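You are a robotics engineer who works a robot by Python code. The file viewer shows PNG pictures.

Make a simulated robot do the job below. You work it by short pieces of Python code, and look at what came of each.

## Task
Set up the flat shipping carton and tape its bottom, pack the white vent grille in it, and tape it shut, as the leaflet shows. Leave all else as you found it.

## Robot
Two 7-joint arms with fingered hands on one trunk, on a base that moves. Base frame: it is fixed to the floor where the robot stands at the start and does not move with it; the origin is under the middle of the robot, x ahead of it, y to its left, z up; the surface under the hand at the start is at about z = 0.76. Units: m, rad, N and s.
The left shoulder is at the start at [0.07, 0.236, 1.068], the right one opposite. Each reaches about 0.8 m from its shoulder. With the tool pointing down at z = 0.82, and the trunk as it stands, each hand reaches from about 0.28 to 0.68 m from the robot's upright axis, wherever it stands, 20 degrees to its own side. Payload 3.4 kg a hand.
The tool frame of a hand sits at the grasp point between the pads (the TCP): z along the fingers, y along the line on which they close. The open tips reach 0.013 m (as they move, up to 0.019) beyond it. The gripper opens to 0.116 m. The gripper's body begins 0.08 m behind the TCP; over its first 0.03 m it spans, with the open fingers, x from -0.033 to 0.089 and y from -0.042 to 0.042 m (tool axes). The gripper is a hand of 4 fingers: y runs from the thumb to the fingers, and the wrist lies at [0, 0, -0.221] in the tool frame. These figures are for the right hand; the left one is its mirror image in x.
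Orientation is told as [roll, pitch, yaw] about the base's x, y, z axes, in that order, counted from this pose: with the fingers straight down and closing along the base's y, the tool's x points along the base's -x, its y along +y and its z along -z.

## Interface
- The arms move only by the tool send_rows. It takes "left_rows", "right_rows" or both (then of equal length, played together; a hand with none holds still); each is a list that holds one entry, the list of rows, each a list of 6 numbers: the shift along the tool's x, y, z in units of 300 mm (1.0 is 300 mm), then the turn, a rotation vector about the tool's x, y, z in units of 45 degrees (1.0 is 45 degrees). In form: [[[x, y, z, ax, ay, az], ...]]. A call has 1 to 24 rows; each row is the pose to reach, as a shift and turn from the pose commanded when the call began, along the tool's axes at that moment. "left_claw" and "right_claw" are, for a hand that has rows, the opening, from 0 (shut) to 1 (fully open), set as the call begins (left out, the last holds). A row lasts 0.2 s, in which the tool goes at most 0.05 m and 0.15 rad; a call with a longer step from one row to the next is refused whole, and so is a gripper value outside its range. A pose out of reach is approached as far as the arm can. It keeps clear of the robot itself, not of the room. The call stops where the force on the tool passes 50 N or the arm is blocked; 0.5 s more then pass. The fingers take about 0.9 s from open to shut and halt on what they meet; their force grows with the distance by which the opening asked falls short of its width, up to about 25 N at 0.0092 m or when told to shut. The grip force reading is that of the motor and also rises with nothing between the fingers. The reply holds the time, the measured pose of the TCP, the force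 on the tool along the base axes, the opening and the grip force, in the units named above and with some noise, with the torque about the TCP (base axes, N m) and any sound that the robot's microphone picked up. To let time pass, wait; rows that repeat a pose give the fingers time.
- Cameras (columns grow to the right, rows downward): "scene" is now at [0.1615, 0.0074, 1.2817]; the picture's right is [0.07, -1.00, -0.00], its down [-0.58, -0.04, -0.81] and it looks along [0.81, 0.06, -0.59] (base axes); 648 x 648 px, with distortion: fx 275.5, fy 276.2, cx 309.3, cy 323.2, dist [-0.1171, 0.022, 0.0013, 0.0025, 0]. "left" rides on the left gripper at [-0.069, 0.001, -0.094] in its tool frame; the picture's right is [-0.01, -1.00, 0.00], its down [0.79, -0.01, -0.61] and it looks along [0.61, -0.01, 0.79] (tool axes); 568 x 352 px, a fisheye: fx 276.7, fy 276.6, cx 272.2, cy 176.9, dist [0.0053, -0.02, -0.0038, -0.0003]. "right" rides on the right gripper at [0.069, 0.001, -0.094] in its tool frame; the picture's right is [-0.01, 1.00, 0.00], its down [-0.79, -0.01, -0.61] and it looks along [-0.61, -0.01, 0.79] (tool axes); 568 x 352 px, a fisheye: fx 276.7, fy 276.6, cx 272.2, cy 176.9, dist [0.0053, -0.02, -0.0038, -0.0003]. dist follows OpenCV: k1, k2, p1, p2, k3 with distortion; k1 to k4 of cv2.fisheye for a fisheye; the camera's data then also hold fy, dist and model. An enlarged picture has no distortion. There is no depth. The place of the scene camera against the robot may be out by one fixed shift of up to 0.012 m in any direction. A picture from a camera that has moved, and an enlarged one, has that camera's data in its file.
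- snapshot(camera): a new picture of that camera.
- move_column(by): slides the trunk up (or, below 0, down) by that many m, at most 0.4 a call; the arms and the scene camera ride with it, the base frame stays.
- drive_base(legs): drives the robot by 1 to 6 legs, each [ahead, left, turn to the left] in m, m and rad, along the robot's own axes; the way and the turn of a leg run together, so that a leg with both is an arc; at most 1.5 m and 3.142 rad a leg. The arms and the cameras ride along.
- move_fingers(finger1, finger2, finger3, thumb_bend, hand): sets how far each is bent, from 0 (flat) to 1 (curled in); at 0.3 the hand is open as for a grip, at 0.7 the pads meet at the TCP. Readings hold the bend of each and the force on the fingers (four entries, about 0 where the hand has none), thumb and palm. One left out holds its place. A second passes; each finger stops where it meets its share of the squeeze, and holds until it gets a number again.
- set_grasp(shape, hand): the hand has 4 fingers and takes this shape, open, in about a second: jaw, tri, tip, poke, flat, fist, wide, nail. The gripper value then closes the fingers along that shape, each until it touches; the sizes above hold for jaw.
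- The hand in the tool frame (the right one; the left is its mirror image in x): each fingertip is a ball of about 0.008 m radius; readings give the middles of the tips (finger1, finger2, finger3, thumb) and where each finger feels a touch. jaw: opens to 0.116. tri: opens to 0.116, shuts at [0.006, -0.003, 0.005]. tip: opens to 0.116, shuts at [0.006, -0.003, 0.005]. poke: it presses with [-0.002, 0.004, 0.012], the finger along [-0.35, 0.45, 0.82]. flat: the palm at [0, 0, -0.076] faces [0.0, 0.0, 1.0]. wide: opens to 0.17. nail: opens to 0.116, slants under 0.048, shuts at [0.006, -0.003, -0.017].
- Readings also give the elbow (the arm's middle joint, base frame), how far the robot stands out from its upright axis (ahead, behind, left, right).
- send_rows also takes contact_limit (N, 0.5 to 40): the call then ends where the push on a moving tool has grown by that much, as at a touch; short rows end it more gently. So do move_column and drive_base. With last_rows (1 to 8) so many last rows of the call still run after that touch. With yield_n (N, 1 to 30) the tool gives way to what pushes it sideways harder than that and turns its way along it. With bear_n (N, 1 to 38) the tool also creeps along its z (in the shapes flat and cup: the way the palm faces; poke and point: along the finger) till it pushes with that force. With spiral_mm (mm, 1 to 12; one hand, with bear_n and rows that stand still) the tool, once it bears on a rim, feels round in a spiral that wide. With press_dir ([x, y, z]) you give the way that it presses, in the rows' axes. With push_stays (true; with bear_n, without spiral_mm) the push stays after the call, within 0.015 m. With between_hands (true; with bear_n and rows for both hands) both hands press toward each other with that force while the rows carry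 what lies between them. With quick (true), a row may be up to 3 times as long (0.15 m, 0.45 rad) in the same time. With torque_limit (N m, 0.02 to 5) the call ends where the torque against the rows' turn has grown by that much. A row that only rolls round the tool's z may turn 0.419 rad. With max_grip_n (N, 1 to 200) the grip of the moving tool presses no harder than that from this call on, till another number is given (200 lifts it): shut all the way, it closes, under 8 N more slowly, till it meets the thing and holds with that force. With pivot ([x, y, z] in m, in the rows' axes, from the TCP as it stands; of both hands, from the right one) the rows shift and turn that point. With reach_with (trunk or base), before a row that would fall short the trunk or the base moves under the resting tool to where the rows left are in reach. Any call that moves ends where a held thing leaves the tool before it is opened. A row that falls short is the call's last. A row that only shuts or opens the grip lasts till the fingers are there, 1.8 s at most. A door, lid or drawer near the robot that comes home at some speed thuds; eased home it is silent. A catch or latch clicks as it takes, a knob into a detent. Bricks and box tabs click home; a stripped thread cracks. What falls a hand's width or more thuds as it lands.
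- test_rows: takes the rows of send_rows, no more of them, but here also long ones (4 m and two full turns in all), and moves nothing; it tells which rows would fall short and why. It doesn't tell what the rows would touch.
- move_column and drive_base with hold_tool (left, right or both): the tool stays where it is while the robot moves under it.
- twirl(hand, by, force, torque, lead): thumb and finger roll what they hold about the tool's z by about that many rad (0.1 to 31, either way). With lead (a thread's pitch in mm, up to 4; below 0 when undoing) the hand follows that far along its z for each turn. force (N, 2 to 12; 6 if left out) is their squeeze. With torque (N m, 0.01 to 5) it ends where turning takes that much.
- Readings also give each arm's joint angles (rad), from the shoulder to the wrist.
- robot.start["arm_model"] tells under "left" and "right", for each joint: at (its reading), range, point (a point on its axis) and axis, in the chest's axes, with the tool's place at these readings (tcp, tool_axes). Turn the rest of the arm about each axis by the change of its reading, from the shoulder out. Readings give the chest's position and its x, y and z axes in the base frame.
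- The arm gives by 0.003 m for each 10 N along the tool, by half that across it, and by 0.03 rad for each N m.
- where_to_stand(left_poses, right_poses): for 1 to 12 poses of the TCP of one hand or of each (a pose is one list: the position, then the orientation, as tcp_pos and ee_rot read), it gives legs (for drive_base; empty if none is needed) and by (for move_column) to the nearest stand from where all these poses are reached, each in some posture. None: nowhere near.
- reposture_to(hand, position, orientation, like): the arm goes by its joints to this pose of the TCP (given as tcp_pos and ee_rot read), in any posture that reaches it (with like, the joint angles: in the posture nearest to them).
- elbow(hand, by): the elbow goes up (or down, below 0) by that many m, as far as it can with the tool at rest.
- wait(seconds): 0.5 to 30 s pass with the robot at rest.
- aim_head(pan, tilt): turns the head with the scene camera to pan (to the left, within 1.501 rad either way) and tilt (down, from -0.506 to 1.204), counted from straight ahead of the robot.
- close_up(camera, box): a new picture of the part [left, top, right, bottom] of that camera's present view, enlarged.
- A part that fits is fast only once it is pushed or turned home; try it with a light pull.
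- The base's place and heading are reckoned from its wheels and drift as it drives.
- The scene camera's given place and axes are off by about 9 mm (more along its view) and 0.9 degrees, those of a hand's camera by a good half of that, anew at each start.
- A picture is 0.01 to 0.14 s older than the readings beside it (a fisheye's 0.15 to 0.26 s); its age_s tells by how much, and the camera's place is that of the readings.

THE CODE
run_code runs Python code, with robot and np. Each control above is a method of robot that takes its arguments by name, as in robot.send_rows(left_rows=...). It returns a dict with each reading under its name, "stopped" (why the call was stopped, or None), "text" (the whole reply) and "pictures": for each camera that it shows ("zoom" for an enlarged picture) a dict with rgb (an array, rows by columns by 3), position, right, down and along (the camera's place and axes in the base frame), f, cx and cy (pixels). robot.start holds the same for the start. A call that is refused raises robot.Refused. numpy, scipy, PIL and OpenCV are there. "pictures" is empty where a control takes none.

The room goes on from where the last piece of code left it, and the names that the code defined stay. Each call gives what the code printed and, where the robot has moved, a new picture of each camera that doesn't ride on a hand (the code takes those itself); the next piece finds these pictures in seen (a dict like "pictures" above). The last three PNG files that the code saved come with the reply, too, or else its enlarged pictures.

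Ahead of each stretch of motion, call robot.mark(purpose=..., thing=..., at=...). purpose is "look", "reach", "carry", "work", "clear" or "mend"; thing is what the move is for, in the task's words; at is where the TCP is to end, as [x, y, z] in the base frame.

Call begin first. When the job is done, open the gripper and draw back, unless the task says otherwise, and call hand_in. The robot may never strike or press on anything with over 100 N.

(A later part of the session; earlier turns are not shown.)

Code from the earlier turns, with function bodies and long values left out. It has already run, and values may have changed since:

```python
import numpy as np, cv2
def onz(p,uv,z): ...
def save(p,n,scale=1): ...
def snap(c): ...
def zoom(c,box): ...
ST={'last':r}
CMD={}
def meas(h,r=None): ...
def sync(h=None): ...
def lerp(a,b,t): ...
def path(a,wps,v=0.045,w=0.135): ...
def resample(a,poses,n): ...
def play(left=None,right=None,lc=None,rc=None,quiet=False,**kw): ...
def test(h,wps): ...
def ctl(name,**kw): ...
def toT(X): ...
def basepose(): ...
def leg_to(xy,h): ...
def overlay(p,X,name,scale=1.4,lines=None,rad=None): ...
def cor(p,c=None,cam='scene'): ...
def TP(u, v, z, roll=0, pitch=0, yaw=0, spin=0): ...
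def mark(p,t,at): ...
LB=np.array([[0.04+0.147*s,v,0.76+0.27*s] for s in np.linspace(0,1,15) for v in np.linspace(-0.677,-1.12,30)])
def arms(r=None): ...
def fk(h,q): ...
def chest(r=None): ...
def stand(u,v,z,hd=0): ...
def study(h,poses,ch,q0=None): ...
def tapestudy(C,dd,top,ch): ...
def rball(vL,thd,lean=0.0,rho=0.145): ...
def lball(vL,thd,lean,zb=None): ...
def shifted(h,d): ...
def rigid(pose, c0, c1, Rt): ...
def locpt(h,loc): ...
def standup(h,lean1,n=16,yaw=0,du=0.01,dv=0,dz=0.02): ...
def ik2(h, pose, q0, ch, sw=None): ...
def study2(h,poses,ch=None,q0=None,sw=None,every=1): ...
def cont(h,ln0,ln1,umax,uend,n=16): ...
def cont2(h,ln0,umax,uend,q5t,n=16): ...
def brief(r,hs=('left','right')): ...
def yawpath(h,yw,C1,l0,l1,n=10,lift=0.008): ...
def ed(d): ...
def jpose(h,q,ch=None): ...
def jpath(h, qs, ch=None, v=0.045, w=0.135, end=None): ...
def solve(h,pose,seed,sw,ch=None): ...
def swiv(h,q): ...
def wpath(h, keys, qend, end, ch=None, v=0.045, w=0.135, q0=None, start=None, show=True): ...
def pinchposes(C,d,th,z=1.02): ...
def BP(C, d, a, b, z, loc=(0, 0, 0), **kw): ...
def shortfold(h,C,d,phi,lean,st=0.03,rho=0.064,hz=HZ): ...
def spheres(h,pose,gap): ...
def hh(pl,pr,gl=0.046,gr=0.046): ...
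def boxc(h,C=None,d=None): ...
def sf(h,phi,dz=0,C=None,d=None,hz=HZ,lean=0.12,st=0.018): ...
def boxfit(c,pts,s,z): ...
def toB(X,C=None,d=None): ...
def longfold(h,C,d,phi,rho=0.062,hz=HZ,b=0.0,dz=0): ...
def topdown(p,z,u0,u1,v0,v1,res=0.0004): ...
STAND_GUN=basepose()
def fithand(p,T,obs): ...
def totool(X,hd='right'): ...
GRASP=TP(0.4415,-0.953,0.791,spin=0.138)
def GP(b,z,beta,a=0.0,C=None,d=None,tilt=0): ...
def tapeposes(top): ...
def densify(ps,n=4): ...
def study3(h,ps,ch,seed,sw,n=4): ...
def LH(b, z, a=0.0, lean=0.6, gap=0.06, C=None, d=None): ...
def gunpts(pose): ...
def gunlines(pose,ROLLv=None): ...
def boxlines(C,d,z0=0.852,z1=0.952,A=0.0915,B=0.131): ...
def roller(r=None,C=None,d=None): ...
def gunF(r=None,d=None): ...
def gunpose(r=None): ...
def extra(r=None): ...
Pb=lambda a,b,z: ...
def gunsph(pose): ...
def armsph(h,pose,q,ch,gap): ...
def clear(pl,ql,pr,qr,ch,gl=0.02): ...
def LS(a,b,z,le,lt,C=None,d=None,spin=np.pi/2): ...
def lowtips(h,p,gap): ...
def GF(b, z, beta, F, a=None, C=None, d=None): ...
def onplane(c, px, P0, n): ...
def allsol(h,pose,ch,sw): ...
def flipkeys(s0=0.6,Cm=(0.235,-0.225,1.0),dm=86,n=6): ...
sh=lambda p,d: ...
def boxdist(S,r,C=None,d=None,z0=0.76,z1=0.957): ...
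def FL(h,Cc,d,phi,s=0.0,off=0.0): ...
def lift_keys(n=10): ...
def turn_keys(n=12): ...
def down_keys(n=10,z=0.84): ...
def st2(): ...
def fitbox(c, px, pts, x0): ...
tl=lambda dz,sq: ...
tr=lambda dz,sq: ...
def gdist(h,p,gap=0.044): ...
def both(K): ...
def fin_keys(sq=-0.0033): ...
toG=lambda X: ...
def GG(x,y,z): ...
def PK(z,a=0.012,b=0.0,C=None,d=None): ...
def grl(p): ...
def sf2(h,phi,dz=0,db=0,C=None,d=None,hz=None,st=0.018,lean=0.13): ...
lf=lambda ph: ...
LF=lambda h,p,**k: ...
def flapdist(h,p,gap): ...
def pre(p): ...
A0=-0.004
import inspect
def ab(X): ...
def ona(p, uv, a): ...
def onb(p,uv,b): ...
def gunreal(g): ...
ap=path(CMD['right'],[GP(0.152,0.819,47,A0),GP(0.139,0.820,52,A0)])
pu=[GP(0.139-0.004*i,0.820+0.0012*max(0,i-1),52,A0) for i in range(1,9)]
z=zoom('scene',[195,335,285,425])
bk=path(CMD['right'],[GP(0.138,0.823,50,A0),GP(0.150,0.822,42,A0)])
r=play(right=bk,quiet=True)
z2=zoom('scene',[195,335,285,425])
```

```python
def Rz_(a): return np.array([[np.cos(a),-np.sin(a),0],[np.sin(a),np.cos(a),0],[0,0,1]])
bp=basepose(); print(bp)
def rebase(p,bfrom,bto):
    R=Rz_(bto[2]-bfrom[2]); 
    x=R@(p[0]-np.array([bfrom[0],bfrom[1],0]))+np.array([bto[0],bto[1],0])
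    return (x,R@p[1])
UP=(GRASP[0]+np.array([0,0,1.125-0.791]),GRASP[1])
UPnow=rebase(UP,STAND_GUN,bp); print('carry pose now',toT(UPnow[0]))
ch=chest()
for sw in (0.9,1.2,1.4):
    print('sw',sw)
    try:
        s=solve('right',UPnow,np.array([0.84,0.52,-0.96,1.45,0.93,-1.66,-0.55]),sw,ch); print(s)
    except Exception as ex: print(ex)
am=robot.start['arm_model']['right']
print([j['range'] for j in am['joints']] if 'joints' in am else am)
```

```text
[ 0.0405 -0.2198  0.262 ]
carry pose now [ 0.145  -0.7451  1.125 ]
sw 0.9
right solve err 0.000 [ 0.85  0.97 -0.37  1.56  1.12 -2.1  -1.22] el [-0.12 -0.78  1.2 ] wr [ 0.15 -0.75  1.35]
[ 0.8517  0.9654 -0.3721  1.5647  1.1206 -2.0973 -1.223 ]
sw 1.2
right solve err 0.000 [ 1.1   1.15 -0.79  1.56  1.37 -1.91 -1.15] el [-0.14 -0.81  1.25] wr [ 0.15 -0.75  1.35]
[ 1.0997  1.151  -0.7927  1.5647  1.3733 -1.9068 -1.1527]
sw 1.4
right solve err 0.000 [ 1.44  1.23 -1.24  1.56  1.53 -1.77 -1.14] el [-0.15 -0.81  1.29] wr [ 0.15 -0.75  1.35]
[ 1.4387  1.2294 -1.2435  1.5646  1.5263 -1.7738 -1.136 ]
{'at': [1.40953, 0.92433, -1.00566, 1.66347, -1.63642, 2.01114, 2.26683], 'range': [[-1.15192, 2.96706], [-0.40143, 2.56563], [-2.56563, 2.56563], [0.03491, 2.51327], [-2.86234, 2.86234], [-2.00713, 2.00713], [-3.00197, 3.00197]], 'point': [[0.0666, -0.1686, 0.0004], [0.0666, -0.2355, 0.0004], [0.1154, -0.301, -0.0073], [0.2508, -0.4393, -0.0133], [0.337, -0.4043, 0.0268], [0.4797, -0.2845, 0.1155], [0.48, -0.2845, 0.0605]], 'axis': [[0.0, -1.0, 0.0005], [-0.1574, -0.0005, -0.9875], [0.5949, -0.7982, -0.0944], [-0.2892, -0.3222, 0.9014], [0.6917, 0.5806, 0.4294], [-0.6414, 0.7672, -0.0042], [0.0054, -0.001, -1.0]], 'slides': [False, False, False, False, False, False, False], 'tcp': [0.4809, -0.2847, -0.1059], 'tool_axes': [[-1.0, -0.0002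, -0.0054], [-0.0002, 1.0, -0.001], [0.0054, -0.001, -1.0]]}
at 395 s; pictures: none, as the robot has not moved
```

```python
UP=(GRASP[0]+np.array([0,0,1.118-0.791]),GRASP[1])
UPnow=rebase(UP,STAND_GUN,bp)
qend=solve('right',UPnow,np.array([1.1,1.15,-0.79,1.56,1.37,-1.9,-1.15]),1.25,ch)
pr=wpath('right',[([-0.04,-0.075,1.06],0.03),([0.03,-0.30,1.12],0.45),([0.09,-0.55,1.125],0.8)],qend,UPnow)
print(len(pr))
for i,p in enumerate(pr):
    S,rr=gunsph(p); St=np.array([toT(s) for s in S]); rr=np.array(rr)
    dl=np.min(np.linalg.norm(St[:,None]-LB[None],axis=2)-rr[:,None])
    print(i,np.round(toT(p[0]),3),'box',np.round(boxdist(S,rr,z1=0.868),3),'leaf %.3f'%dl,'low %.3f'%np.min(St[:,2]-rr))
```

```text
right solve err 0.000 [ 1.14  1.17 -0.87  1.57  1.4  -1.86 -1.15] el [-0.14 -0.81  1.26] wr [ 0.15 -0.75  1.34]
r [-0.033 -0.073  1.019] dir [0.4  0.91 0.06] q [ 0.82  0.09 -1.92  1.67  1.95  0.72 -0.42] el [-0.07 -0.56  1.1 ] wr [-0.12 -0.28  1.  ] dL 0.283
r [-0.04  -0.075  1.06 ] dir [0.35 0.93 0.11] q [ 0.85  0.13 -1.88  1.77  1.95  0.69 -0.43] el [-0.06 -0.57  1.11] wr [-0.12 -0.28  1.03] dL 0.276
r [-0.005 -0.188  1.09 ] dir [0.19 0.98 0.  ] q [ 0.8   0.64 -1.56  2.1   1.83  0.13 -0.59] el [-0.09 -0.7   1.13] wr [-0.05 -0.4   1.09] dL 0.282
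r [ 0.03 -0.3   1.12] dir [ 0.16  0.96 -0.22] q [ 0.57  0.98 -0.99  2.29  1.71 -0.42 -0.74] el [-0.16 -0.78  1.16] wr [-0.01 -0.51  1.17] dL 0.283
r [ 0.06  -0.425  1.122] dir [ 0.28  0.79 -0.55] q [ 0.19  1.16 -0.3   2.38  1.61 -0.88 -0.87] el [-0.21 -0.81  1.18] wr [-0.   -0.6   1.24] dL 0.274
r [ 0.09  -0.55   1.125] dir [ 0.34  0.42 -0.84] q [ 0.27  1.25 -0.11  2.3   1.51 -1.34 -1.  ] el [-0.21 -0.82  1.21] wr [ 0.01 -0.64  1.31] dL 0.186
r [ 0.118 -0.648  1.122] dir [ 0.26  0.16 -0.95] q [ 0.59  1.28 -0.35  2.06  1.46 -1.6  -1.07] el [-0.19 -0.82  1.23] wr [ 0.06 -0.68  1.33] dL 0.119
r [ 0.145 -0.745  1.118] dir [-0. -0. -1.] q [ 1.14  1.17 -0.87  1.57  1.4  -1.86 -1.15] el [-0.14 -0.81  1.26] wr [ 0.15 -0.75  1.34] dL 0.098
23 rows every row is in reach
right 
23
0 [-0.033 -0.072  1.013] box 0.004 leaf 0.533 low 0.848
1 [-0.039 -0.075  1.054] box 0.027 leaf 0.541 low 0.889
2 [-0.03  -0.108  1.069] box 0.045 leaf 0.514 low 0.913
3 [-0.018 -0.147  1.079] box 0.069 leaf 0.474 low 0.937
4 [-0.006 -0.185  1.089] box 0.097 leaf 0.433 low 0.965
5 [ 0.005 -0.219  1.098] box 0.124 leaf 0.396 low 0.992
6 [ 0.014 -0.249  1.106] box 0.151 leaf 0.364 low 1.019
7 [ 0.022 -0.276  1.114] box 0.178 leaf 0.337 low 1.046
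8 [ 0.03 -0.3   1.12] box 0.206 leaf 0.318 low 1.073
9 [ 0.038 -0.333  1.121] box 0.228 leaf 0.290 low 1.091
10 [ 0.045 -0.363  1.121] box 0.252 leaf 0.268 low 1.087
11 [ 0.052 -0.392  1.122] box 0.269 leaf 0.252 low 1.080
12 [ 0.059 -0.42   1.122] box 0.281 leaf 0.242 low 1.075
13 [ 0.066 -0.448  1.123] box 0.295 leaf 0.230 low 1.071
14 [ 0.072 -0.476  1.124] box 0.31 leaf 0.212 low 1.068
15 [ 0.079 -0.505  1.124] box 0.326 leaf 0.193 low 1.067
16 [ 0.086 -0.535  1.125] box 0.336 leaf 0.170 low 1.068
17 [ 0.096 -0.571  1.124] box 0.345 leaf 0.140 low 1.070
18 [ 0.107 -0.611  1.123] box 0.351 leaf 0.105 low 1.074
19 [ 0.118 -0.65   1.121] box 0.36 leaf 0.078 low 1.079
20 [ 0.128 -0.686  1.12 ] box 0.374 leaf 0.068 low 1.086
21 [ 0.137 -0.718  1.119] box 0.392 leaf 0.063 low 1.088
22 [ 0.145 -0.745  1.118] box 0.413 leaf 0.058 low 1.085
at 395 s; pictures: scene
```

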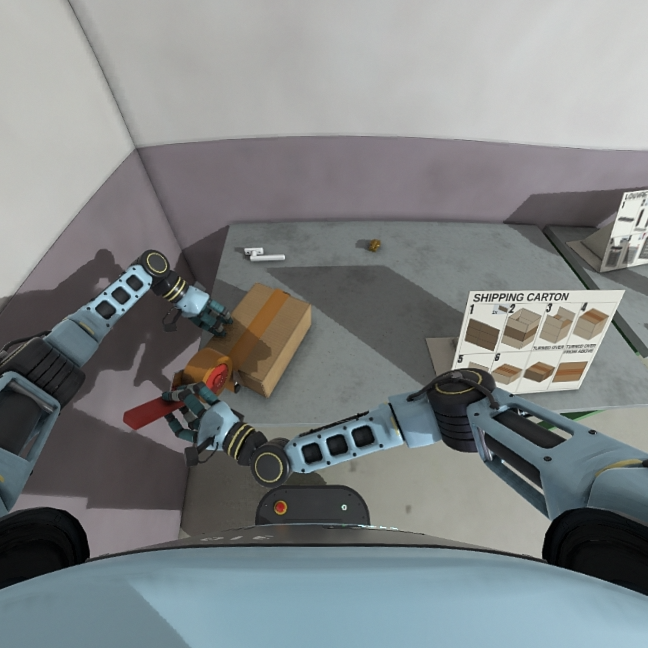

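```python
pr=wpath('right',[([-0.048,-0.062,1.0],0.0),([-0.05,-0.08,1.07],0.04),([0.03,-0.30,1.12],0.45),([0.09,-0.55,1.125],0.8)],qend,UPnow,show=False)
print(len(pr))
n=len(pr)
L0=meas('left'); 
L1=sh(L0,[0,0.004,0.035]); L2=sh(L0,[0,0.012,0.075])
LPK=TP(0.0,-0.03,1.0,yaw=0)
# keep the hand's present roll about its own axis, only stand it upright
Rl=L0[1]; zax=Rl[:,2]; ax=np.cross(zax,[0,0,-1]); an=np.arcsin(np.linalg.norm(ax))
from scipy.spatial.transform import Rotation as Rot
Rup=Rot.from_rotvec(ax/np.linalg.norm(ax)*an).as_matrix()@Rl
print(np.round(Rup,2))
LPK=(LPK[0],Rup)
L3=lerp(L2,(sh(L0,[-0.03,0.03,0.11])[0],Rup),0.45)
pl=[L1,L2]+resample(L2,[L3],6)+resample(L3,[LPK],10)
pl=pl+[LPK]*(n-len(pl))
study2('left',pl,every=4)
print(test('left',pl))
for i in range(0,n):
    S,rr=gunsph(pr[i]); A=spheres('left',pl[i],0.02)
    A,ra=A if isinstance(A,tuple) else (A,0.03)
    d=np.min(np.linalg.norm(np.array(S)[:,None]-np.array(A)[None],axis=2)-np.array(rr)[:,None]-np.array(ra)[None])
    if i<14: print(i,'gun-left %.3f'%d,'box',np.round(boxdist(S,rr,z1=0.868),3))
```

```text
23
[[ 0.99 -0.16 -0.  ]
 [-0.16 -0.99  0.  ]
 [-0.   -0.   -1.  ]]
l 3 tcp [ 0.2   -0.087  0.967] err 0.000 sw 1.19 q [ 0.96  0.76 -0.96  1.18  1.61 -1.5  -1.72] el [-0.08  0.08  1.18] wr [0.22 0.02 1.16] dL 0.592
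l 7 tcp [ 0.191 -0.081  0.978] err 0.000 sw 1.19 q [ 0.96  0.8  -0.96  1.36  1.45 -1.54 -1.57] el [-0.08  0.09  1.19] wr [ 0.2  -0.01  1.19] dL 0.596
l 11 tcp [ 0.115 -0.061  0.987] err 0.000 sw 1.19 q [ 0.68  1.   -0.73  1.81  1.33 -1.62 -1.39] el [-0.14  0.13  1.18] wr [ 0.12 -0.02  1.2 ] dL 0.618
l 15 tcp [ 0.038 -0.04   0.996] err 0.000 sw 1.19 q [ 0.26  1.12 -0.37  2.17  1.22 -1.72 -1.27] el [-0.2   0.15  1.17] wr [ 0.04 -0.03  1.22] dL 0.647
l 19 tcp [ 0.   -0.03  1.  ] err 0.000 sw 1.19 q [-0.02  1.14 -0.12  2.34  1.16 -1.77 -1.24] el [-0.24  0.15  1.17] wr [-0.   -0.03  1.22] dL 0.664
l 22 tcp [ 0.   -0.03  1.  ] err 0.000 sw 1.19 q [-0.02  1.14 -0.12  2.34  1.16 -1.77 -1.24] el [-0.24  0.15  1.17] wr [-0.   -0.03  1.22] dL 0.664
every row is in reach
left fingertips at the last pose, as now bent (base frame): [[0.27, 0.151, 1.011], [0.307, 0.145, 1.011], [0.311, 0.167, 1.011], [0.274, 0.175, 1.011]]
0 gun-left 0.073 box 0.023
1 gun-left 0.072 box 0.026
2 gun-left 0.065 box 0.046
3 gun-left 0.053 box 0.065
4 gun-left 0.063 box 0.091
5 gun-left 0.087 box 0.118
6 gun-left 0.114 box 0.145
7 gun-left 0.144 box 0.171
8 gun-left 0.174 box 0.198
9 gun-left 0.206 box 0.222
10 gun-left 0.236 box 0.246
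11 gun-left 0.257 box 0.266
12 gun-left 0.279 box 0.278
13 gun-left 0.301 box 0.292
at 395 s; pictures: scene
```

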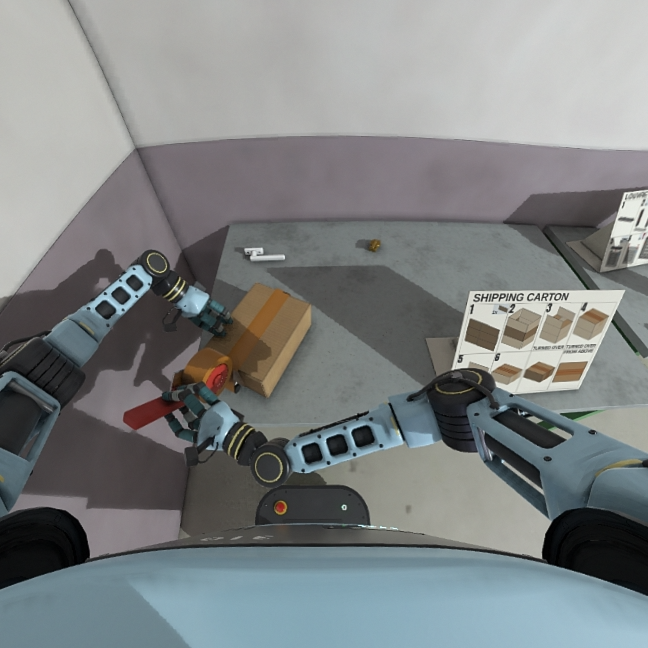

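```python
mark('carry','tape gun back to its place',UPnow[0])
r=play(left=pl,right=pr,quiet=True)
print(r['stopped']); st2(); arms()
z=zoom('scene',[180,265,330,415]); save(z,'z.png')
```

```text
Traceback (most recent call last):
  File "code206", line 2, in <module>
    r=play(left=pl,right=pr,quiet=True)
  File "code4", line 56, in play
    r=robot.send_rows(**a);ST['last']=r
Refused: row 1 steps farther than a row can; nothing moved
at 395 s; pictures: scene
```

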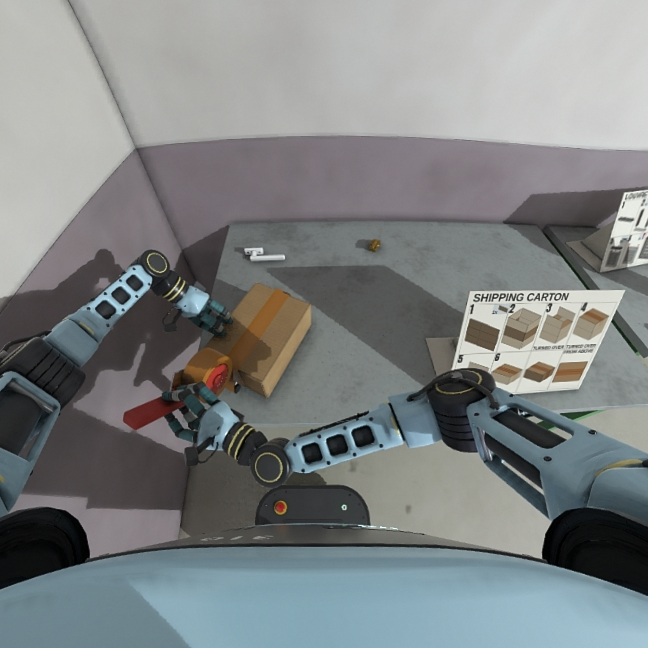

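```python
print(toT(CMD['left'][0]),toT(meas('left')[0]))
CMD['left']=sh(meas('left'),[0,0,-0.002])
def steps(a,ps):
    P=[a]+ps
    return max(np.linalg.norm(P[i+1][0]-P[i][0]) for i in range(len(ps))), max(np.linalg.norm(Rot.from_matrix(P[i][1].T@P[i+1][1]).as_rotvec()) for i in range(len(ps)))
sl,sr=steps(CMD['left'],pl),steps(CMD['right'],pr); print(sl,sr)
if max(sl[0],sr[0])<0.0495 and max(sl[1],sr[1])<0.149:
    r=play(left=pl,right=pr,quiet=True)
    print(r['stopped']); st2(); arms()
    z=zoom('scene',[180,265,330,415]); save(z,'z.png')
```

```text
[ 0.2011 -0.0999  0.8716] [ 0.2045 -0.1016  0.887 ]
(np.float64(0.040792156108742206), np.float64(0.04387323249106686)) (np.float64(0.04248646300480009), np.float64(0.12744150903331514))
None
t 401.1 None
  left F [-0.6 -0.3 -0.3] ff [0.0, 0.1, 0.1, 0.1, 0.0, 0.0] q [0.794, 1.501, -1.051, 2.353, 1.349, -1.424, -1.133]
  right F [ 0.1 -0.  -4.3] ff [24.9, 22.0, 22.0, 0.1, 24.7, 0.0] q [2.178, 1.223, -2.128, 1.625, -1.408, 1.564, 2.023]
  left tcp [ 0.0007 -0.0305  0.9992] wrist [-0.0002 -0.0308  1.2202] elbow [-0.2242  0.1754  1.2704] leaflet d 0.663 q [0.794, 1.501, -1.051, 2.353, 1.349, -1.424, -1.133]
  right tcp [ 0.1453 -0.7441  1.1327] wrist [ 0.1392 -0.7386  1.3535] elbow [-0.1598 -0.8158  1.3479] leaflet d 0.111 q [2.178, 1.223, -2.128, 1.625, -1.408, 1.564, 2.023]
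at 401 s; pictures: scene, z.png
```

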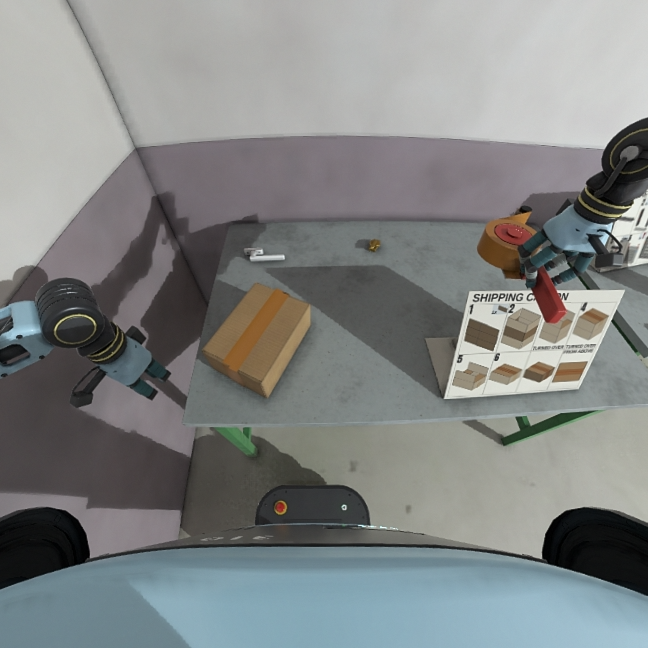

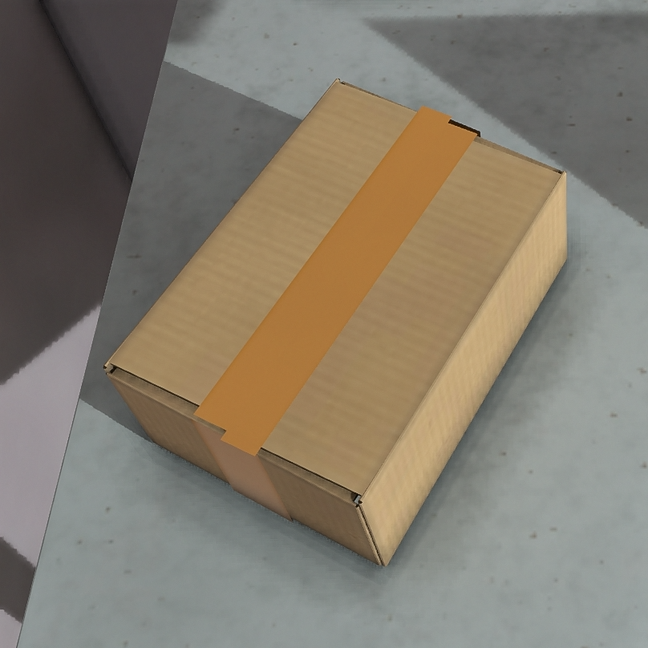

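```python
print(toT(chest()[0]), toT(CMD['right'][0]), toT(meas('right')[0]), ST['last']['right_ee_rot'], ST['last']['stands out'])
qn=np.array(ST['last']['right_joint angles']); print(swiv('right',qn))
chG=stand(-0.124,-0.670,float(chest()[0][2]),0.252)
dn=[(GRASP[0]+np.array([0,0,z_-0.791]),GRASP[1]) for z_ in (1.118,1.05,0.98,0.91,0.85,0.789)]
for sw in (swiv('right',qn),1.4,1.1):
    study2('right',dn,ch=chG,q0=qn,sw=sw)
pr_=snap('right'); save(pr_,'right.png')
z=zoom('scene',[440,160,640,360]); save(z,'z.png')
```

```text
[-0.3298 -0.3294  1.2932] [ 0.145  -0.7451  1.118 ] [ 0.1453 -0.7441  1.1327] [-0.022, -0.03, 0.154] [0.519, 0.263, 0.573, 0.551]
1.7057266674770524
r 0 tcp [ 0.442 -0.953  1.118] err 0.000 sw 1.71 q [ 2.06  1.21 -2.05  1.56 -1.4   1.56  2.  ] el [ 0.17 -1.09  1.34] wr [ 0.44 -0.95  1.34] dL 0.269
r 1 tcp [ 0.442 -0.953  1.05 ] err 0.000 sw 1.71 q [ 1.77  1.23 -1.89  1.57 -1.5   1.44  2.01] el [ 0.17 -1.09  1.31] wr [ 0.44 -0.95  1.27] dL 0.255
r 2 tcp [ 0.442 -0.953  0.98 ] err 0.000 sw 1.71 q [ 1.44  1.21 -1.69  1.52 -1.61  1.33  2.01] el [ 0.18 -1.09  1.27] wr [ 0.44 -0.95  1.2 ] dL 0.234
r 3 tcp [ 0.442 -0.953  0.91 ] err 0.000 sw 1.71 q [ 1.17  1.13 -1.54  1.41 -1.69  1.22  1.98] el [ 0.18 -1.08  1.24] wr [ 0.44 -0.95  1.13] dL 0.192
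r 4 tcp [ 0.442 -0.953  0.85 ] err 0.000 sw 1.71 q [ 1.    1.03 -1.47  1.26 -1.74  1.12  1.94] el [ 0.19 -1.06  1.21] wr [ 0.44 -0.95  1.07] dL 0.158
r 5 tcp [ 0.442 -0.953  0.789] err 0.000 sw 1.71 q [ 0.89  0.89 -1.43  1.04 -1.75  1.02  1.85] el [ 0.2  -1.03  1.17] wr [ 0.44 -0.95  1.01] dL 0.125
r 0 tcp [ 0.442 -0.953  1.118] err 0.000 sw 1.40 q [ 1.4   1.22 -1.22  1.56 -1.63  1.76  2.01] el [ 0.18 -1.09  1.28] wr [ 0.44 -0.95  1.34] dL 0.254
r 1 tcp [ 0.442 -0.953  1.05 ] err 0.000 sw 1.40 q [ 1.1   1.21 -1.05  1.57 -1.73  1.65  2.  ] el [ 0.17 -1.09  1.25] wr [ 0.44 -0.95  1.27] dL 0.223
r 2 tcp [ 0.442 -0.953  0.98 ] err 0.000 sw 1.40 q [ 0.87  1.15 -0.95  1.52 -1.83  1.53  1.98] el [ 0.17 -1.09  1.22] wr [ 0.44 -0.95  1.2 ] dL 0.190
r 3 tcp [ 0.442 -0.953  0.91 ] err 0.000 sw 1.40 q [ 0.74  1.06 -0.93  1.41 -1.92  1.4   1.94] el [ 0.17 -1.07  1.19] wr [ 0.44 -0.95  1.13] dL 0.154
r 4 tcp [ 0.442 -0.953  0.85 ] err 0.000 sw 1.40 q [ 0.68  0.96 -0.95  1.26 -1.97  1.28  1.89] el [ 0.17 -1.06  1.17] wr [ 0.44 -0.95  1.07] dL 0.125
r 5 tcp [ 0.442 -0.953  0.789] err 0.000 sw 1.40 q [ 0.66  0.83 -0.99  1.04 -2.    1.15  1.8 ] el [ 0.18 -1.03  1.14] wr [ 0.44 -0.95  1.01] dL 0.097
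r 0 tcp [ 0.442 -0.953  1.118] err 0.000 sw 1.10 q [ 0.96  1.09 -0.62  1.56 -1.86  1.96  1.97] el [ 0.18 -1.08  1.23] wr [ 0.44 -0.95  1.34] dL 0.202
r 1 tcp [ 0.442 -0.953  1.05 ] err 0.000 sw 1.10 q [ 0.73  1.05 -0.52  1.57 -1.96  1.84  1.95] el [ 0.17 -1.07  1.2 ] wr [ 0.44 -0.95  1.27] dL 0.171
r 2 tcp [ 0.442 -0.953  0.98 ] err 0.000 sw 1.10 q [ 0.58  0.99 -0.48  1.52 -2.06  1.71  1.91] el [ 0.16 -1.07  1.17] wr [ 0.44 -0.95  1.2 ] dL 0.144
r 3 tcp [ 0.442 -0.953  0.91 ] err 0.000 sw 1.10 q [ 0.49  0.91 -0.5   1.41 -2.15  1.57  1.86] el [ 0.15 -1.06  1.15] wr [ 0.44 -0.95  1.13] dL 0.116
r 4 tcp [ 0.442 -0.953  0.85 ] err 0.000 sw 1.10 q [ 0.47  0.83 -0.56  1.26 -2.2   1.43  1.8 ] el [ 0.16 -1.04  1.13] wr [ 0.44 -0.95  1.07] dL 0.092
r 5 tcp [ 0.442 -0.953  0.789] err 0.000 sw 1.10 q [ 0.5   0.72 -0.63  1.04 -2.24  1.28  1.73] el [ 0.16 -1.01  1.12] wr [ 0.44 -0.95  1.01] dL 0.072
at 401 s; pictures: right.png, z.png
```

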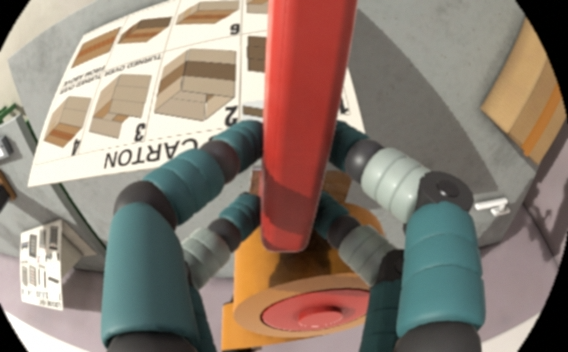

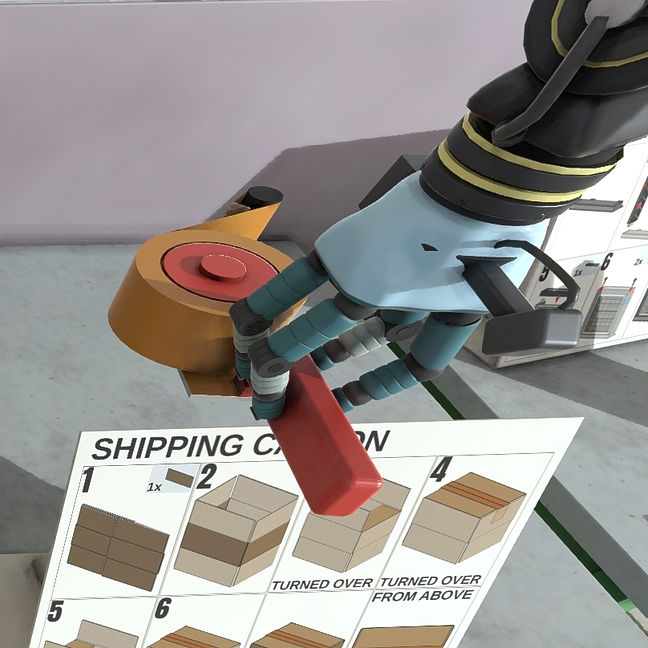

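```python
sync('right')
leg=leg_to(STAND_GUN[:2],STAND_GUN[2]); print(leg)
mark('carry','tape gun back to its place',UP[0])
r=ctl('drive_base',legs=[leg])
print(r['stopped']); arms(); print(basepose(),toT(chest()[0]))
print(toT(meas('right')[0]),toT(CMD['right'][0]))
```

```text
[0.165104934555434, -0.36323859789500224, 0.249]
None
  left tcp [ 0.1286 -0.2983  0.9993] wrist [ 0.1286 -0.301   1.2203] elbow [-0.1387 -0.1506  1.2706] leaflet d 0.381 q [0.792, 1.508, -1.051, 2.356, 1.346, -1.422, -1.131]
  right tcp [ 0.4436 -0.9585  1.1323] wrist [ 0.438  -0.9564  1.3532] elbow [ 0.1648 -1.0956  1.3449] leaflet d 0.276 q [2.182, 1.227, -2.124, 1.63, -1.403, 1.567, 2.026]
[ 0.3289 -0.4926  0.508 ] [-0.1167 -0.674   1.2909]
[ 0.4436 -0.9585  1.1323] [ 0.1453 -0.7441  1.1327]
at 403 s; pictures: scene
```

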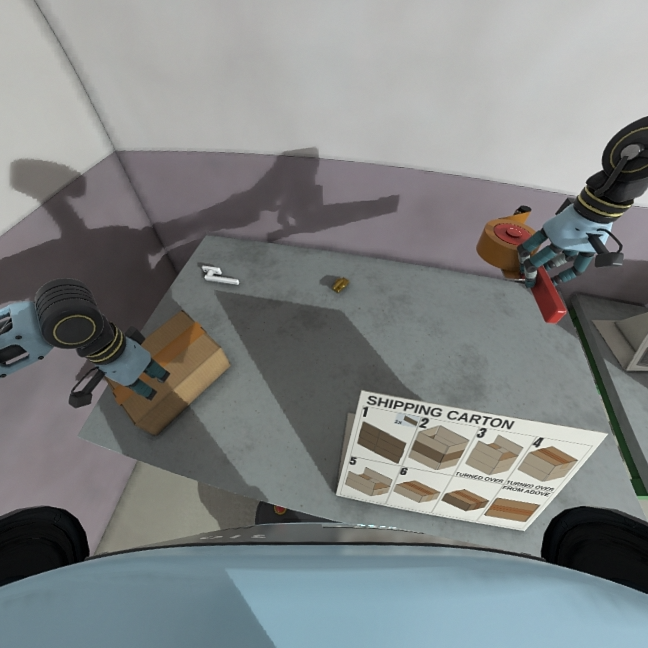

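```python
sync()
s=seen['scene']; sc=cor(s)
for nm,uv,zz in [('latch',(339,286),0.77),('leaf TL',(361,391),1.03),('leaf TR',(607,433),1.03),('leaf BL',(336,494),0.76),('table far left',(203,236),0.76),('table near left',(78,435),0.76),('box corner',(156,435),0.76),('handle',(220,277),0.77)]:
    print(nm,np.round(toT(np.ravel(onz(sc,uv,zz))),3))
g=gunpose(); m=meas('right')
print('spin in grip',np.degrees(Rot.from_matrix(m[1].T@g[1]).as_rotvec()))
z=zoom('scene',[460,170,640,350]); 
overlay(cor(z),np.zeros((0,3)),'ov.png',scale=1.2,lines=gunlines(g))
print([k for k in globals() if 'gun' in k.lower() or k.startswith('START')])
```

```text
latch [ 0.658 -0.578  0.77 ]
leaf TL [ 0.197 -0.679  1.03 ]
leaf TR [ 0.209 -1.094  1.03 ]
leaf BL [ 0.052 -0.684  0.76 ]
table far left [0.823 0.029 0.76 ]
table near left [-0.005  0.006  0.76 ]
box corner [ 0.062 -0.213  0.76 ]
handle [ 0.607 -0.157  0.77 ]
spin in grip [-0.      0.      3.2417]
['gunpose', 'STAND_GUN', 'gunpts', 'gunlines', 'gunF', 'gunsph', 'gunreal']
at 403 s; pictures: ov.png
```

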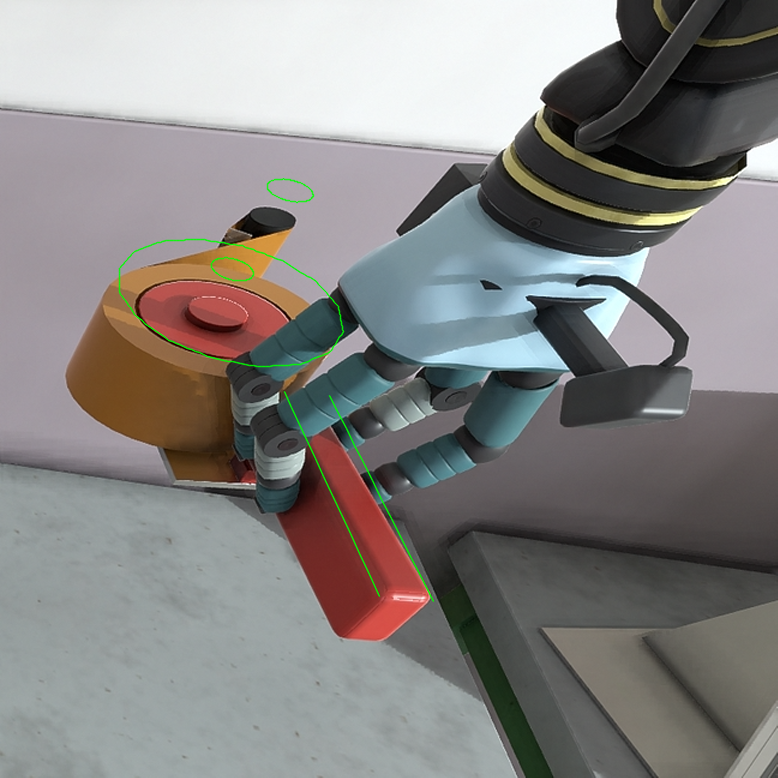

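```python
Rg=GRASP[1]@Rz_(-np.radians(3.2))
P=lambda z_:(np.array([GRASP[0][0],GRASP[0][1],z_]),Rg)
dn=path(CMD['right'],[P(0.835)]); print(len(dn),test('right',dn))
mark('carry','tape gun back to its place',P(0.789)[0])
r=play(right=dn,quiet=True); print(r['stopped']); st2(); arms()
r=play(right=[P(z_) for z_ in np.arange(0.829,0.7805,-0.006)],contact_limit=8,quiet=True)
print(r['stopped']); st2(); arms()
pr_=snap('right'); save(pr_,'right.png')
```

```text
7 every row is in reach
right fingertips at the last pose, as now bent (base frame): [[0.92, -0.612, 0.831], [0.955, -0.597, 0.83], [0.969, -0.626, 0.833], [0.935, -0.64, 0.831]]
None
t 405.4 None
  left F [ 0.6 -0.2 -0.8] ff [0.1, 0.0, 0.0, 0.1, 0.0, 0.0] q [0.812, 1.501, -1.068, 2.356, 1.344, -1.428, -1.126]
  right F [ 0.5 -0.  -4.6] ff [24.7, 23.2, 22.6, 0.0, 24.9, 0.1] q [1.415, 0.972, -2.142, 1.281, -1.449, 0.871, 1.916]
  left tcp [ 0.1277 -0.2987  0.9987] wrist [ 0.1274 -0.3004  1.2197] elbow [-0.1392 -0.1508  1.271 ] leaflet d 0.380 q [0.812, 1.501, -1.068, 2.356, 1.344, -1.428, -1.126]
  right tcp [ 0.4397 -0.9513  0.8359] wrist [ 0.4386 -0.951   1.0569] elbow [ 0.2211 -1.0484  1.2496] leaflet d 0.187 q [1.415, 0.972, -2.142, 1.281, -1.449, 0.871, 1.916]
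stopped in row 9 (right hand): the force on the tool changed by as much as was asked; the commanded pose now lies on the row's line, as far along as the tool got
t 408.1 stopped in row 9 (right hand): the force on the tool changed by as much as was asked; the commanded pose now lies on the row's line, as far along as the tool got
  left F [ 0.5 -0.4 -0.8] ff [0.1, 0.0, 0.1, 0.1, 0.0, 0.0] q [0.812, 1.497, -1.068, 2.353, 1.344, -1.429, -1.127]
  right F [ 1.6  0.8 -1. ] ff [22.9, 25.7, 27.0, 0.0, 21.7, 0.0] q [1.281, 0.887, -2.117, 1.141, -1.414, 0.771, 1.874]
  left tcp [ 0.1278 -0.2985  0.9985] wrist [ 0.1275 -0.3002  1.2195] elbow [-0.1392 -0.1508  1.271 ] leaflet d 0.380 q [0.812, 1.497, -1.068, 2.353, 1.344, -1.429, -1.127]
  right tcp [ 0.4417 -0.9503  0.7916] wrist [ 0.4365 -0.9502  1.0125] elbow [ 0.224  -1.0303  1.223 ] leaflet d 0.163 q [1.281, 0.887, -2.117, 1.141, -1.414, 0.771, 1.874]
at 408 s; pictures: scene, right.png
```

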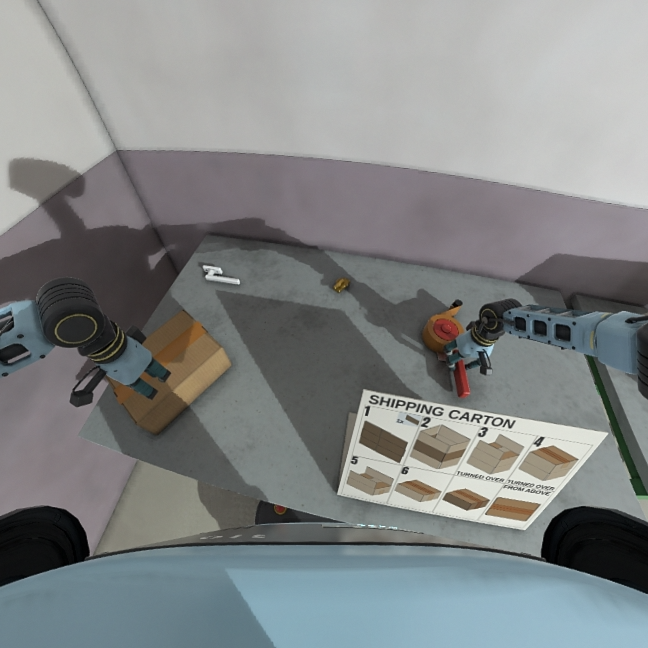

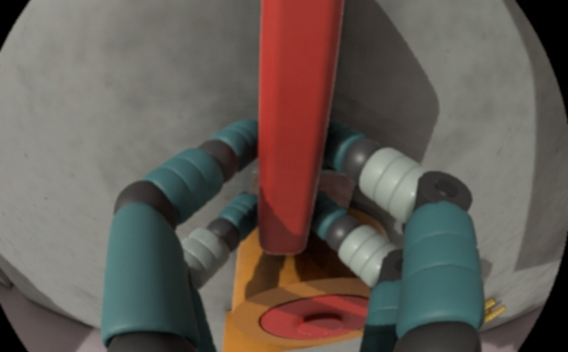

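```python
sync('right')
c0=CMD['right']
up=[c0,c0,c0,sh(c0,[0,0,0.02]),sh(c0,[0,0,0.06]),sh(c0,[0,0,0.10])]
END=TP(0.41,-0.63,1.06); END=(END[0],Rz_(np.radians(92))@GRASP[1])
w2=path(up[-1],[lerp(sh(up[-1],[0,0.03,0.06]),END,0.12),END],w=0.14)
qn=np.array(ST['last']['right_joint angles'])
study2('right',w2,q0=qn,every=3)
LE=sh(CMD['left'],[-0.08,0.0,0.02])
study2('left',[LE])
print(len(w2),test('right',(up[3:]+w2)[:24]),test('left',path(CMD['left'],[LE])))
```

```text
r 2 tcp [ 0.438 -0.885  0.965] err 0.000 sw 2.15 q [ 1.98  0.92 -2.49  1.6  -1.31  0.99  1.94] el [ 0.22 -1.04  1.34] wr [ 0.43 -0.89  1.19] dL 0.250
r 5 tcp [ 0.43  -0.809  0.993] err 0.000 sw 2.15 q [ 2.    0.77 -2.41  1.64 -1.27  1.03  1.69] el [ 0.24 -1.    1.36] wr [ 0.43 -0.81  1.21] dL 0.242
r 8 tcp [ 0.421 -0.732  1.022] err 0.000 sw 2.15 q [ 1.99  0.59 -2.3   1.6  -1.2   1.1   1.41] el [ 0.26 -0.96  1.37] wr [ 0.42 -0.73  1.24] dL 0.234
r 11 tcp [ 0.413 -0.656  1.05 ] err 0.000 sw 2.15 q [ 1.96  0.39 -2.19  1.47 -1.13  1.18  1.08] el [ 0.26 -0.9   1.38] wr [ 0.41 -0.66  1.27] dL 0.228
r 12 tcp [ 0.41 -0.63  1.06] err 0.000 sw 2.15 q [ 1.95  0.32 -2.16  1.4  -1.1   1.21  0.96] el [ 0.26 -0.88  1.38] wr [ 0.41 -0.63  1.28] dL 0.230
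l 0 tcp [ 0.049 -0.298  1.019] err 0.000 sw 1.59 q [ 1.59  1.85 -1.84  2.61  1.34 -1.46 -1.21] el [-0.22 -0.17  1.28] wr [ 0.05 -0.3   1.24] dL 0.396
13 every row is in reach
right fingertips at the last pose, as now bent (base frame): [[0.829, -0.342, 1.056], [0.815, -0.307, 1.056], [0.843, -0.293, 1.055], [0.857, -0.327, 1.054]] left hand would fall short: row 2 (row 2: joint 4 at its end (1 is at the shoulder); short by 0.032 m and 0.0 rad; the last pose is in reach with the trunk moved by 0.1 m; with reach_with the robot looks for a place from which the rows are in reach)
left fingertips at the last pose, as now bent (base frame): [[0.381, -0.102, 1.014], [0.419, -0.099, 1.014], [0.417, -0.077, 1.014], [0.379, -0.08, 1.014]]
at 408 s; pictures: scene
```

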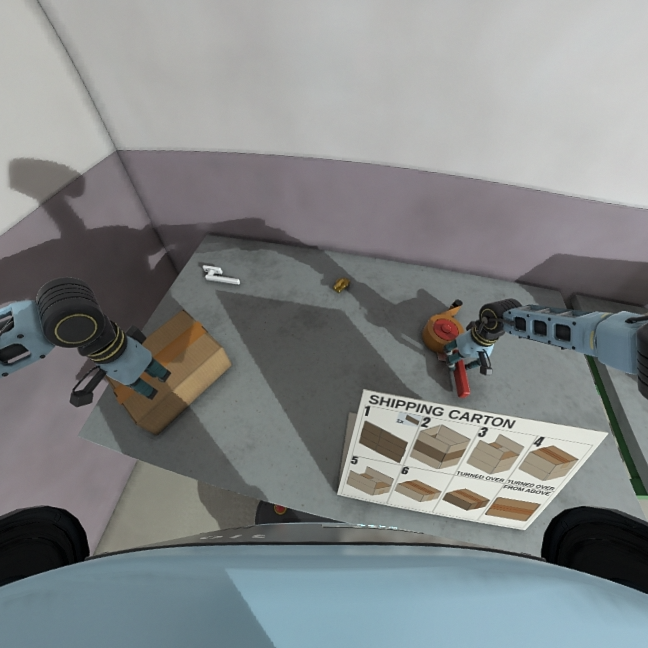

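```python
mark('clear','tape gun',up[-1][0])
r=play(right=up,rc=0.45,quiet=True); print(r['stopped']); st2()
LE=sh(CMD['left'],[-0.11,0.125,0.0])
wl2=resample(CMD['left'],[LE],len(w2))
tl=test('left',wl2); print(tl)
if r['stopped'] is None and 'every row' in tl:
    w2=path(CMD['right'],[lerp(sh(CMD['right'],[0,0.03,0.06]),END,0.12),END],w=0.14)
    wl2=resample(CMD['left'],[LE],len(w2))
    mark('clear','hands away from the carton and the tape gun',END[0])
    r=play(right=w2,left=wl2,rc=1.0,lc=1.0,quiet=True); print(r['stopped']); st2(); arms()
pr_=snap('right'); save(pr_,'right.png',1.5)
```

```text
None
t 410.7 None
  left F [0.4 0.2 0.1] ff [0.0, 0.1, 0.0, 0.0, 0.0, 0.0] q [0.812, 1.497, -1.068, 2.353, 1.346, -1.429, -1.127]
  right F [0.4 0.7 0.5] ff [0.1, 0.1, 0.0, 0.0, 0.0, 0.0] q [1.536, 1.072, -2.103, 1.415, -1.501, 1.007, 1.951]
every row is in reach
left fingertips at the last pose, as now bent (base frame): [[0.32, 0.011, 0.994], [0.358, 0.014, 0.994], [0.356, 0.036, 0.994], [0.318, 0.033, 0.994]]
None
t 414.6 None
  left F [-0.8  1.2 -0.2] ff [0.1, 0.0, 0.0, 0.0, 0.0, 0.0] q [0.775, 2.103, -1.267, 2.309, 1.576, -1.016, -1.717]
  right F [-0.2 -0.  -0.1] ff [0.0, 0.1, 0.1, 0.1, 0.1, 0.1] q [1.74, 0.403, -1.843, 1.381, -1.363, 1.41, 1.005]
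  left tcp [ 0.0161 -0.1734  0.9986] wrist [ 0.0158 -0.1752  1.2196] elbow [-0.2457 -0.2022  1.3791] leaflet d 0.521 q [0.775, 2.103, -1.267, 2.309, 1.576, -1.016, -1.717]
  right tcp [ 0.4124 -0.6307  1.059 ] wrist [ 0.4161 -0.6296  1.28  ] elbow [ 0.2755 -0.8983  1.3296] leaflet d 0.232 q [1.74, 0.403, -1.843, 1.381, -1.363, 1.41, 1.005]
at 415 s; pictures: scene, right.png
```

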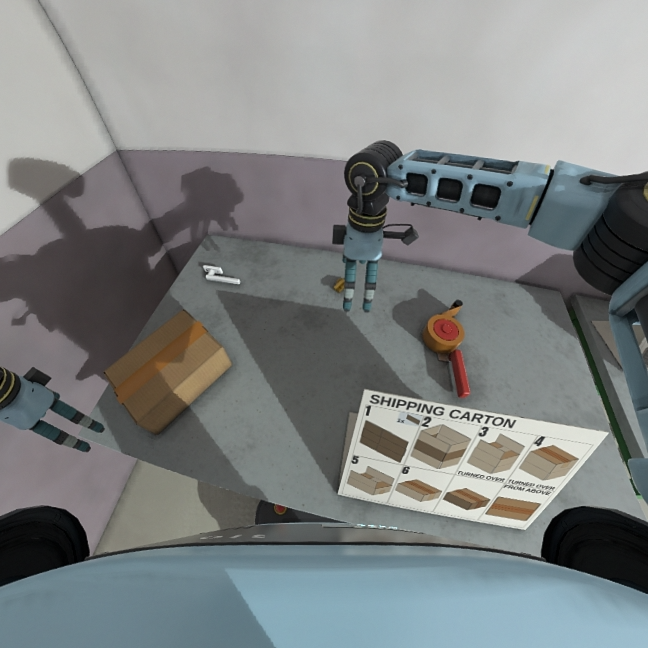

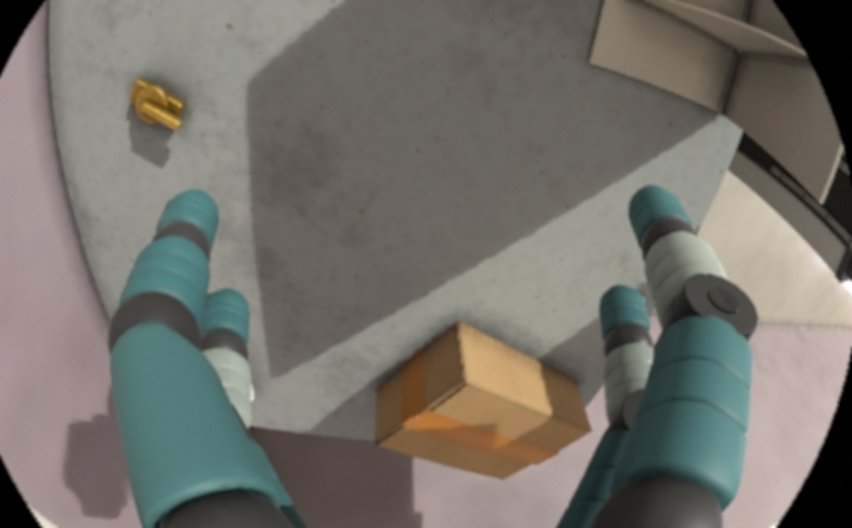

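```python
from PIL import Image
zr=zoom('right',[240,200,400,330]); Image.fromarray(np.ascontiguousarray(zr['rgb'][::-1,::-1])).resize((zr['rgb'].shape[1]*2,zr['rgb'].shape[0]*2),Image.LANCZOS).save('far.png')
z=zoom('scene',[95,295,245,445]); save(z,'box.png')
zg=zoom('scene',[395,290,505,400]); save(zg,'gun.png')
s=cor(snap('scene'))
print('roller',np.round(toT(np.ravel(onz(s,(458,303),0.815))),3),'handle rear',np.round(toT(np.ravel(onz(s,(464,393),0.80))),3))
```

```text
roller [ 0.635 -0.954  0.815] handle rear [ 0.343 -0.958  0.8  ]
at 415 s; pictures: far.png, box.png, gun.png
```

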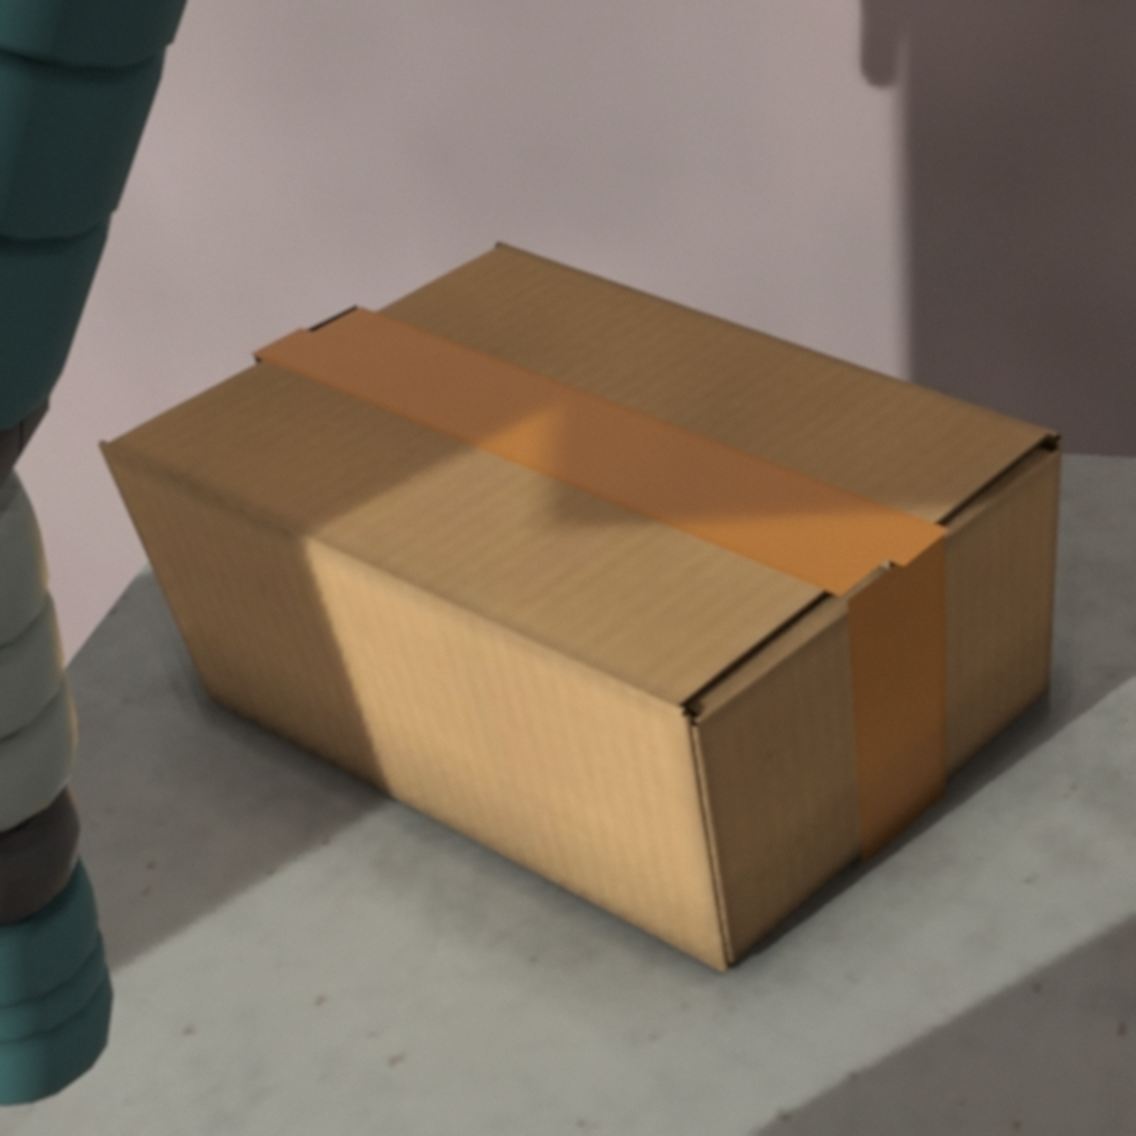

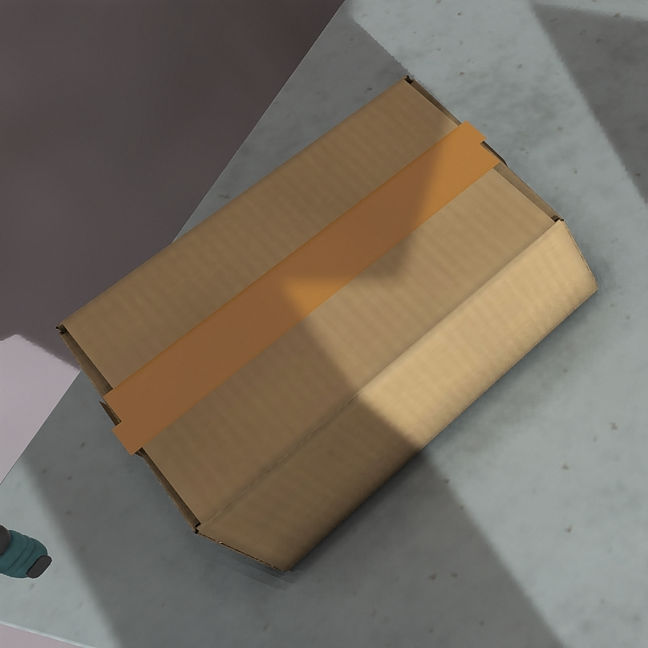

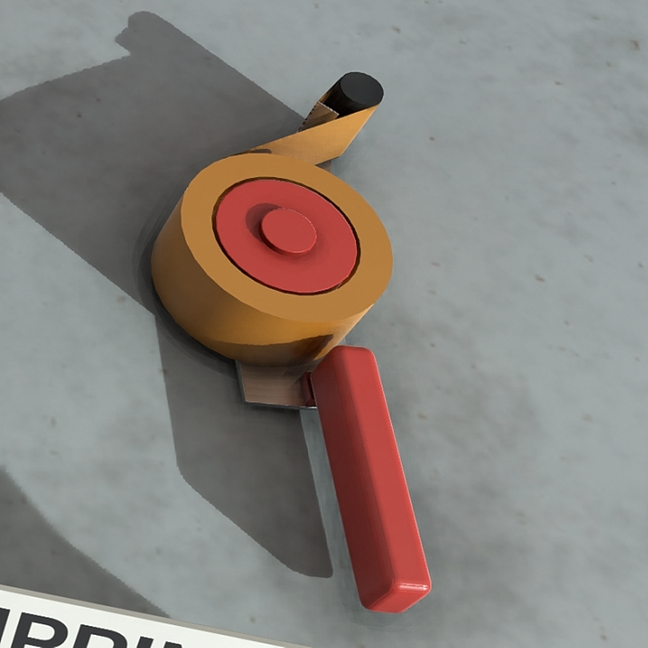

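Request:
hand_in()

```text
Handed in.
```

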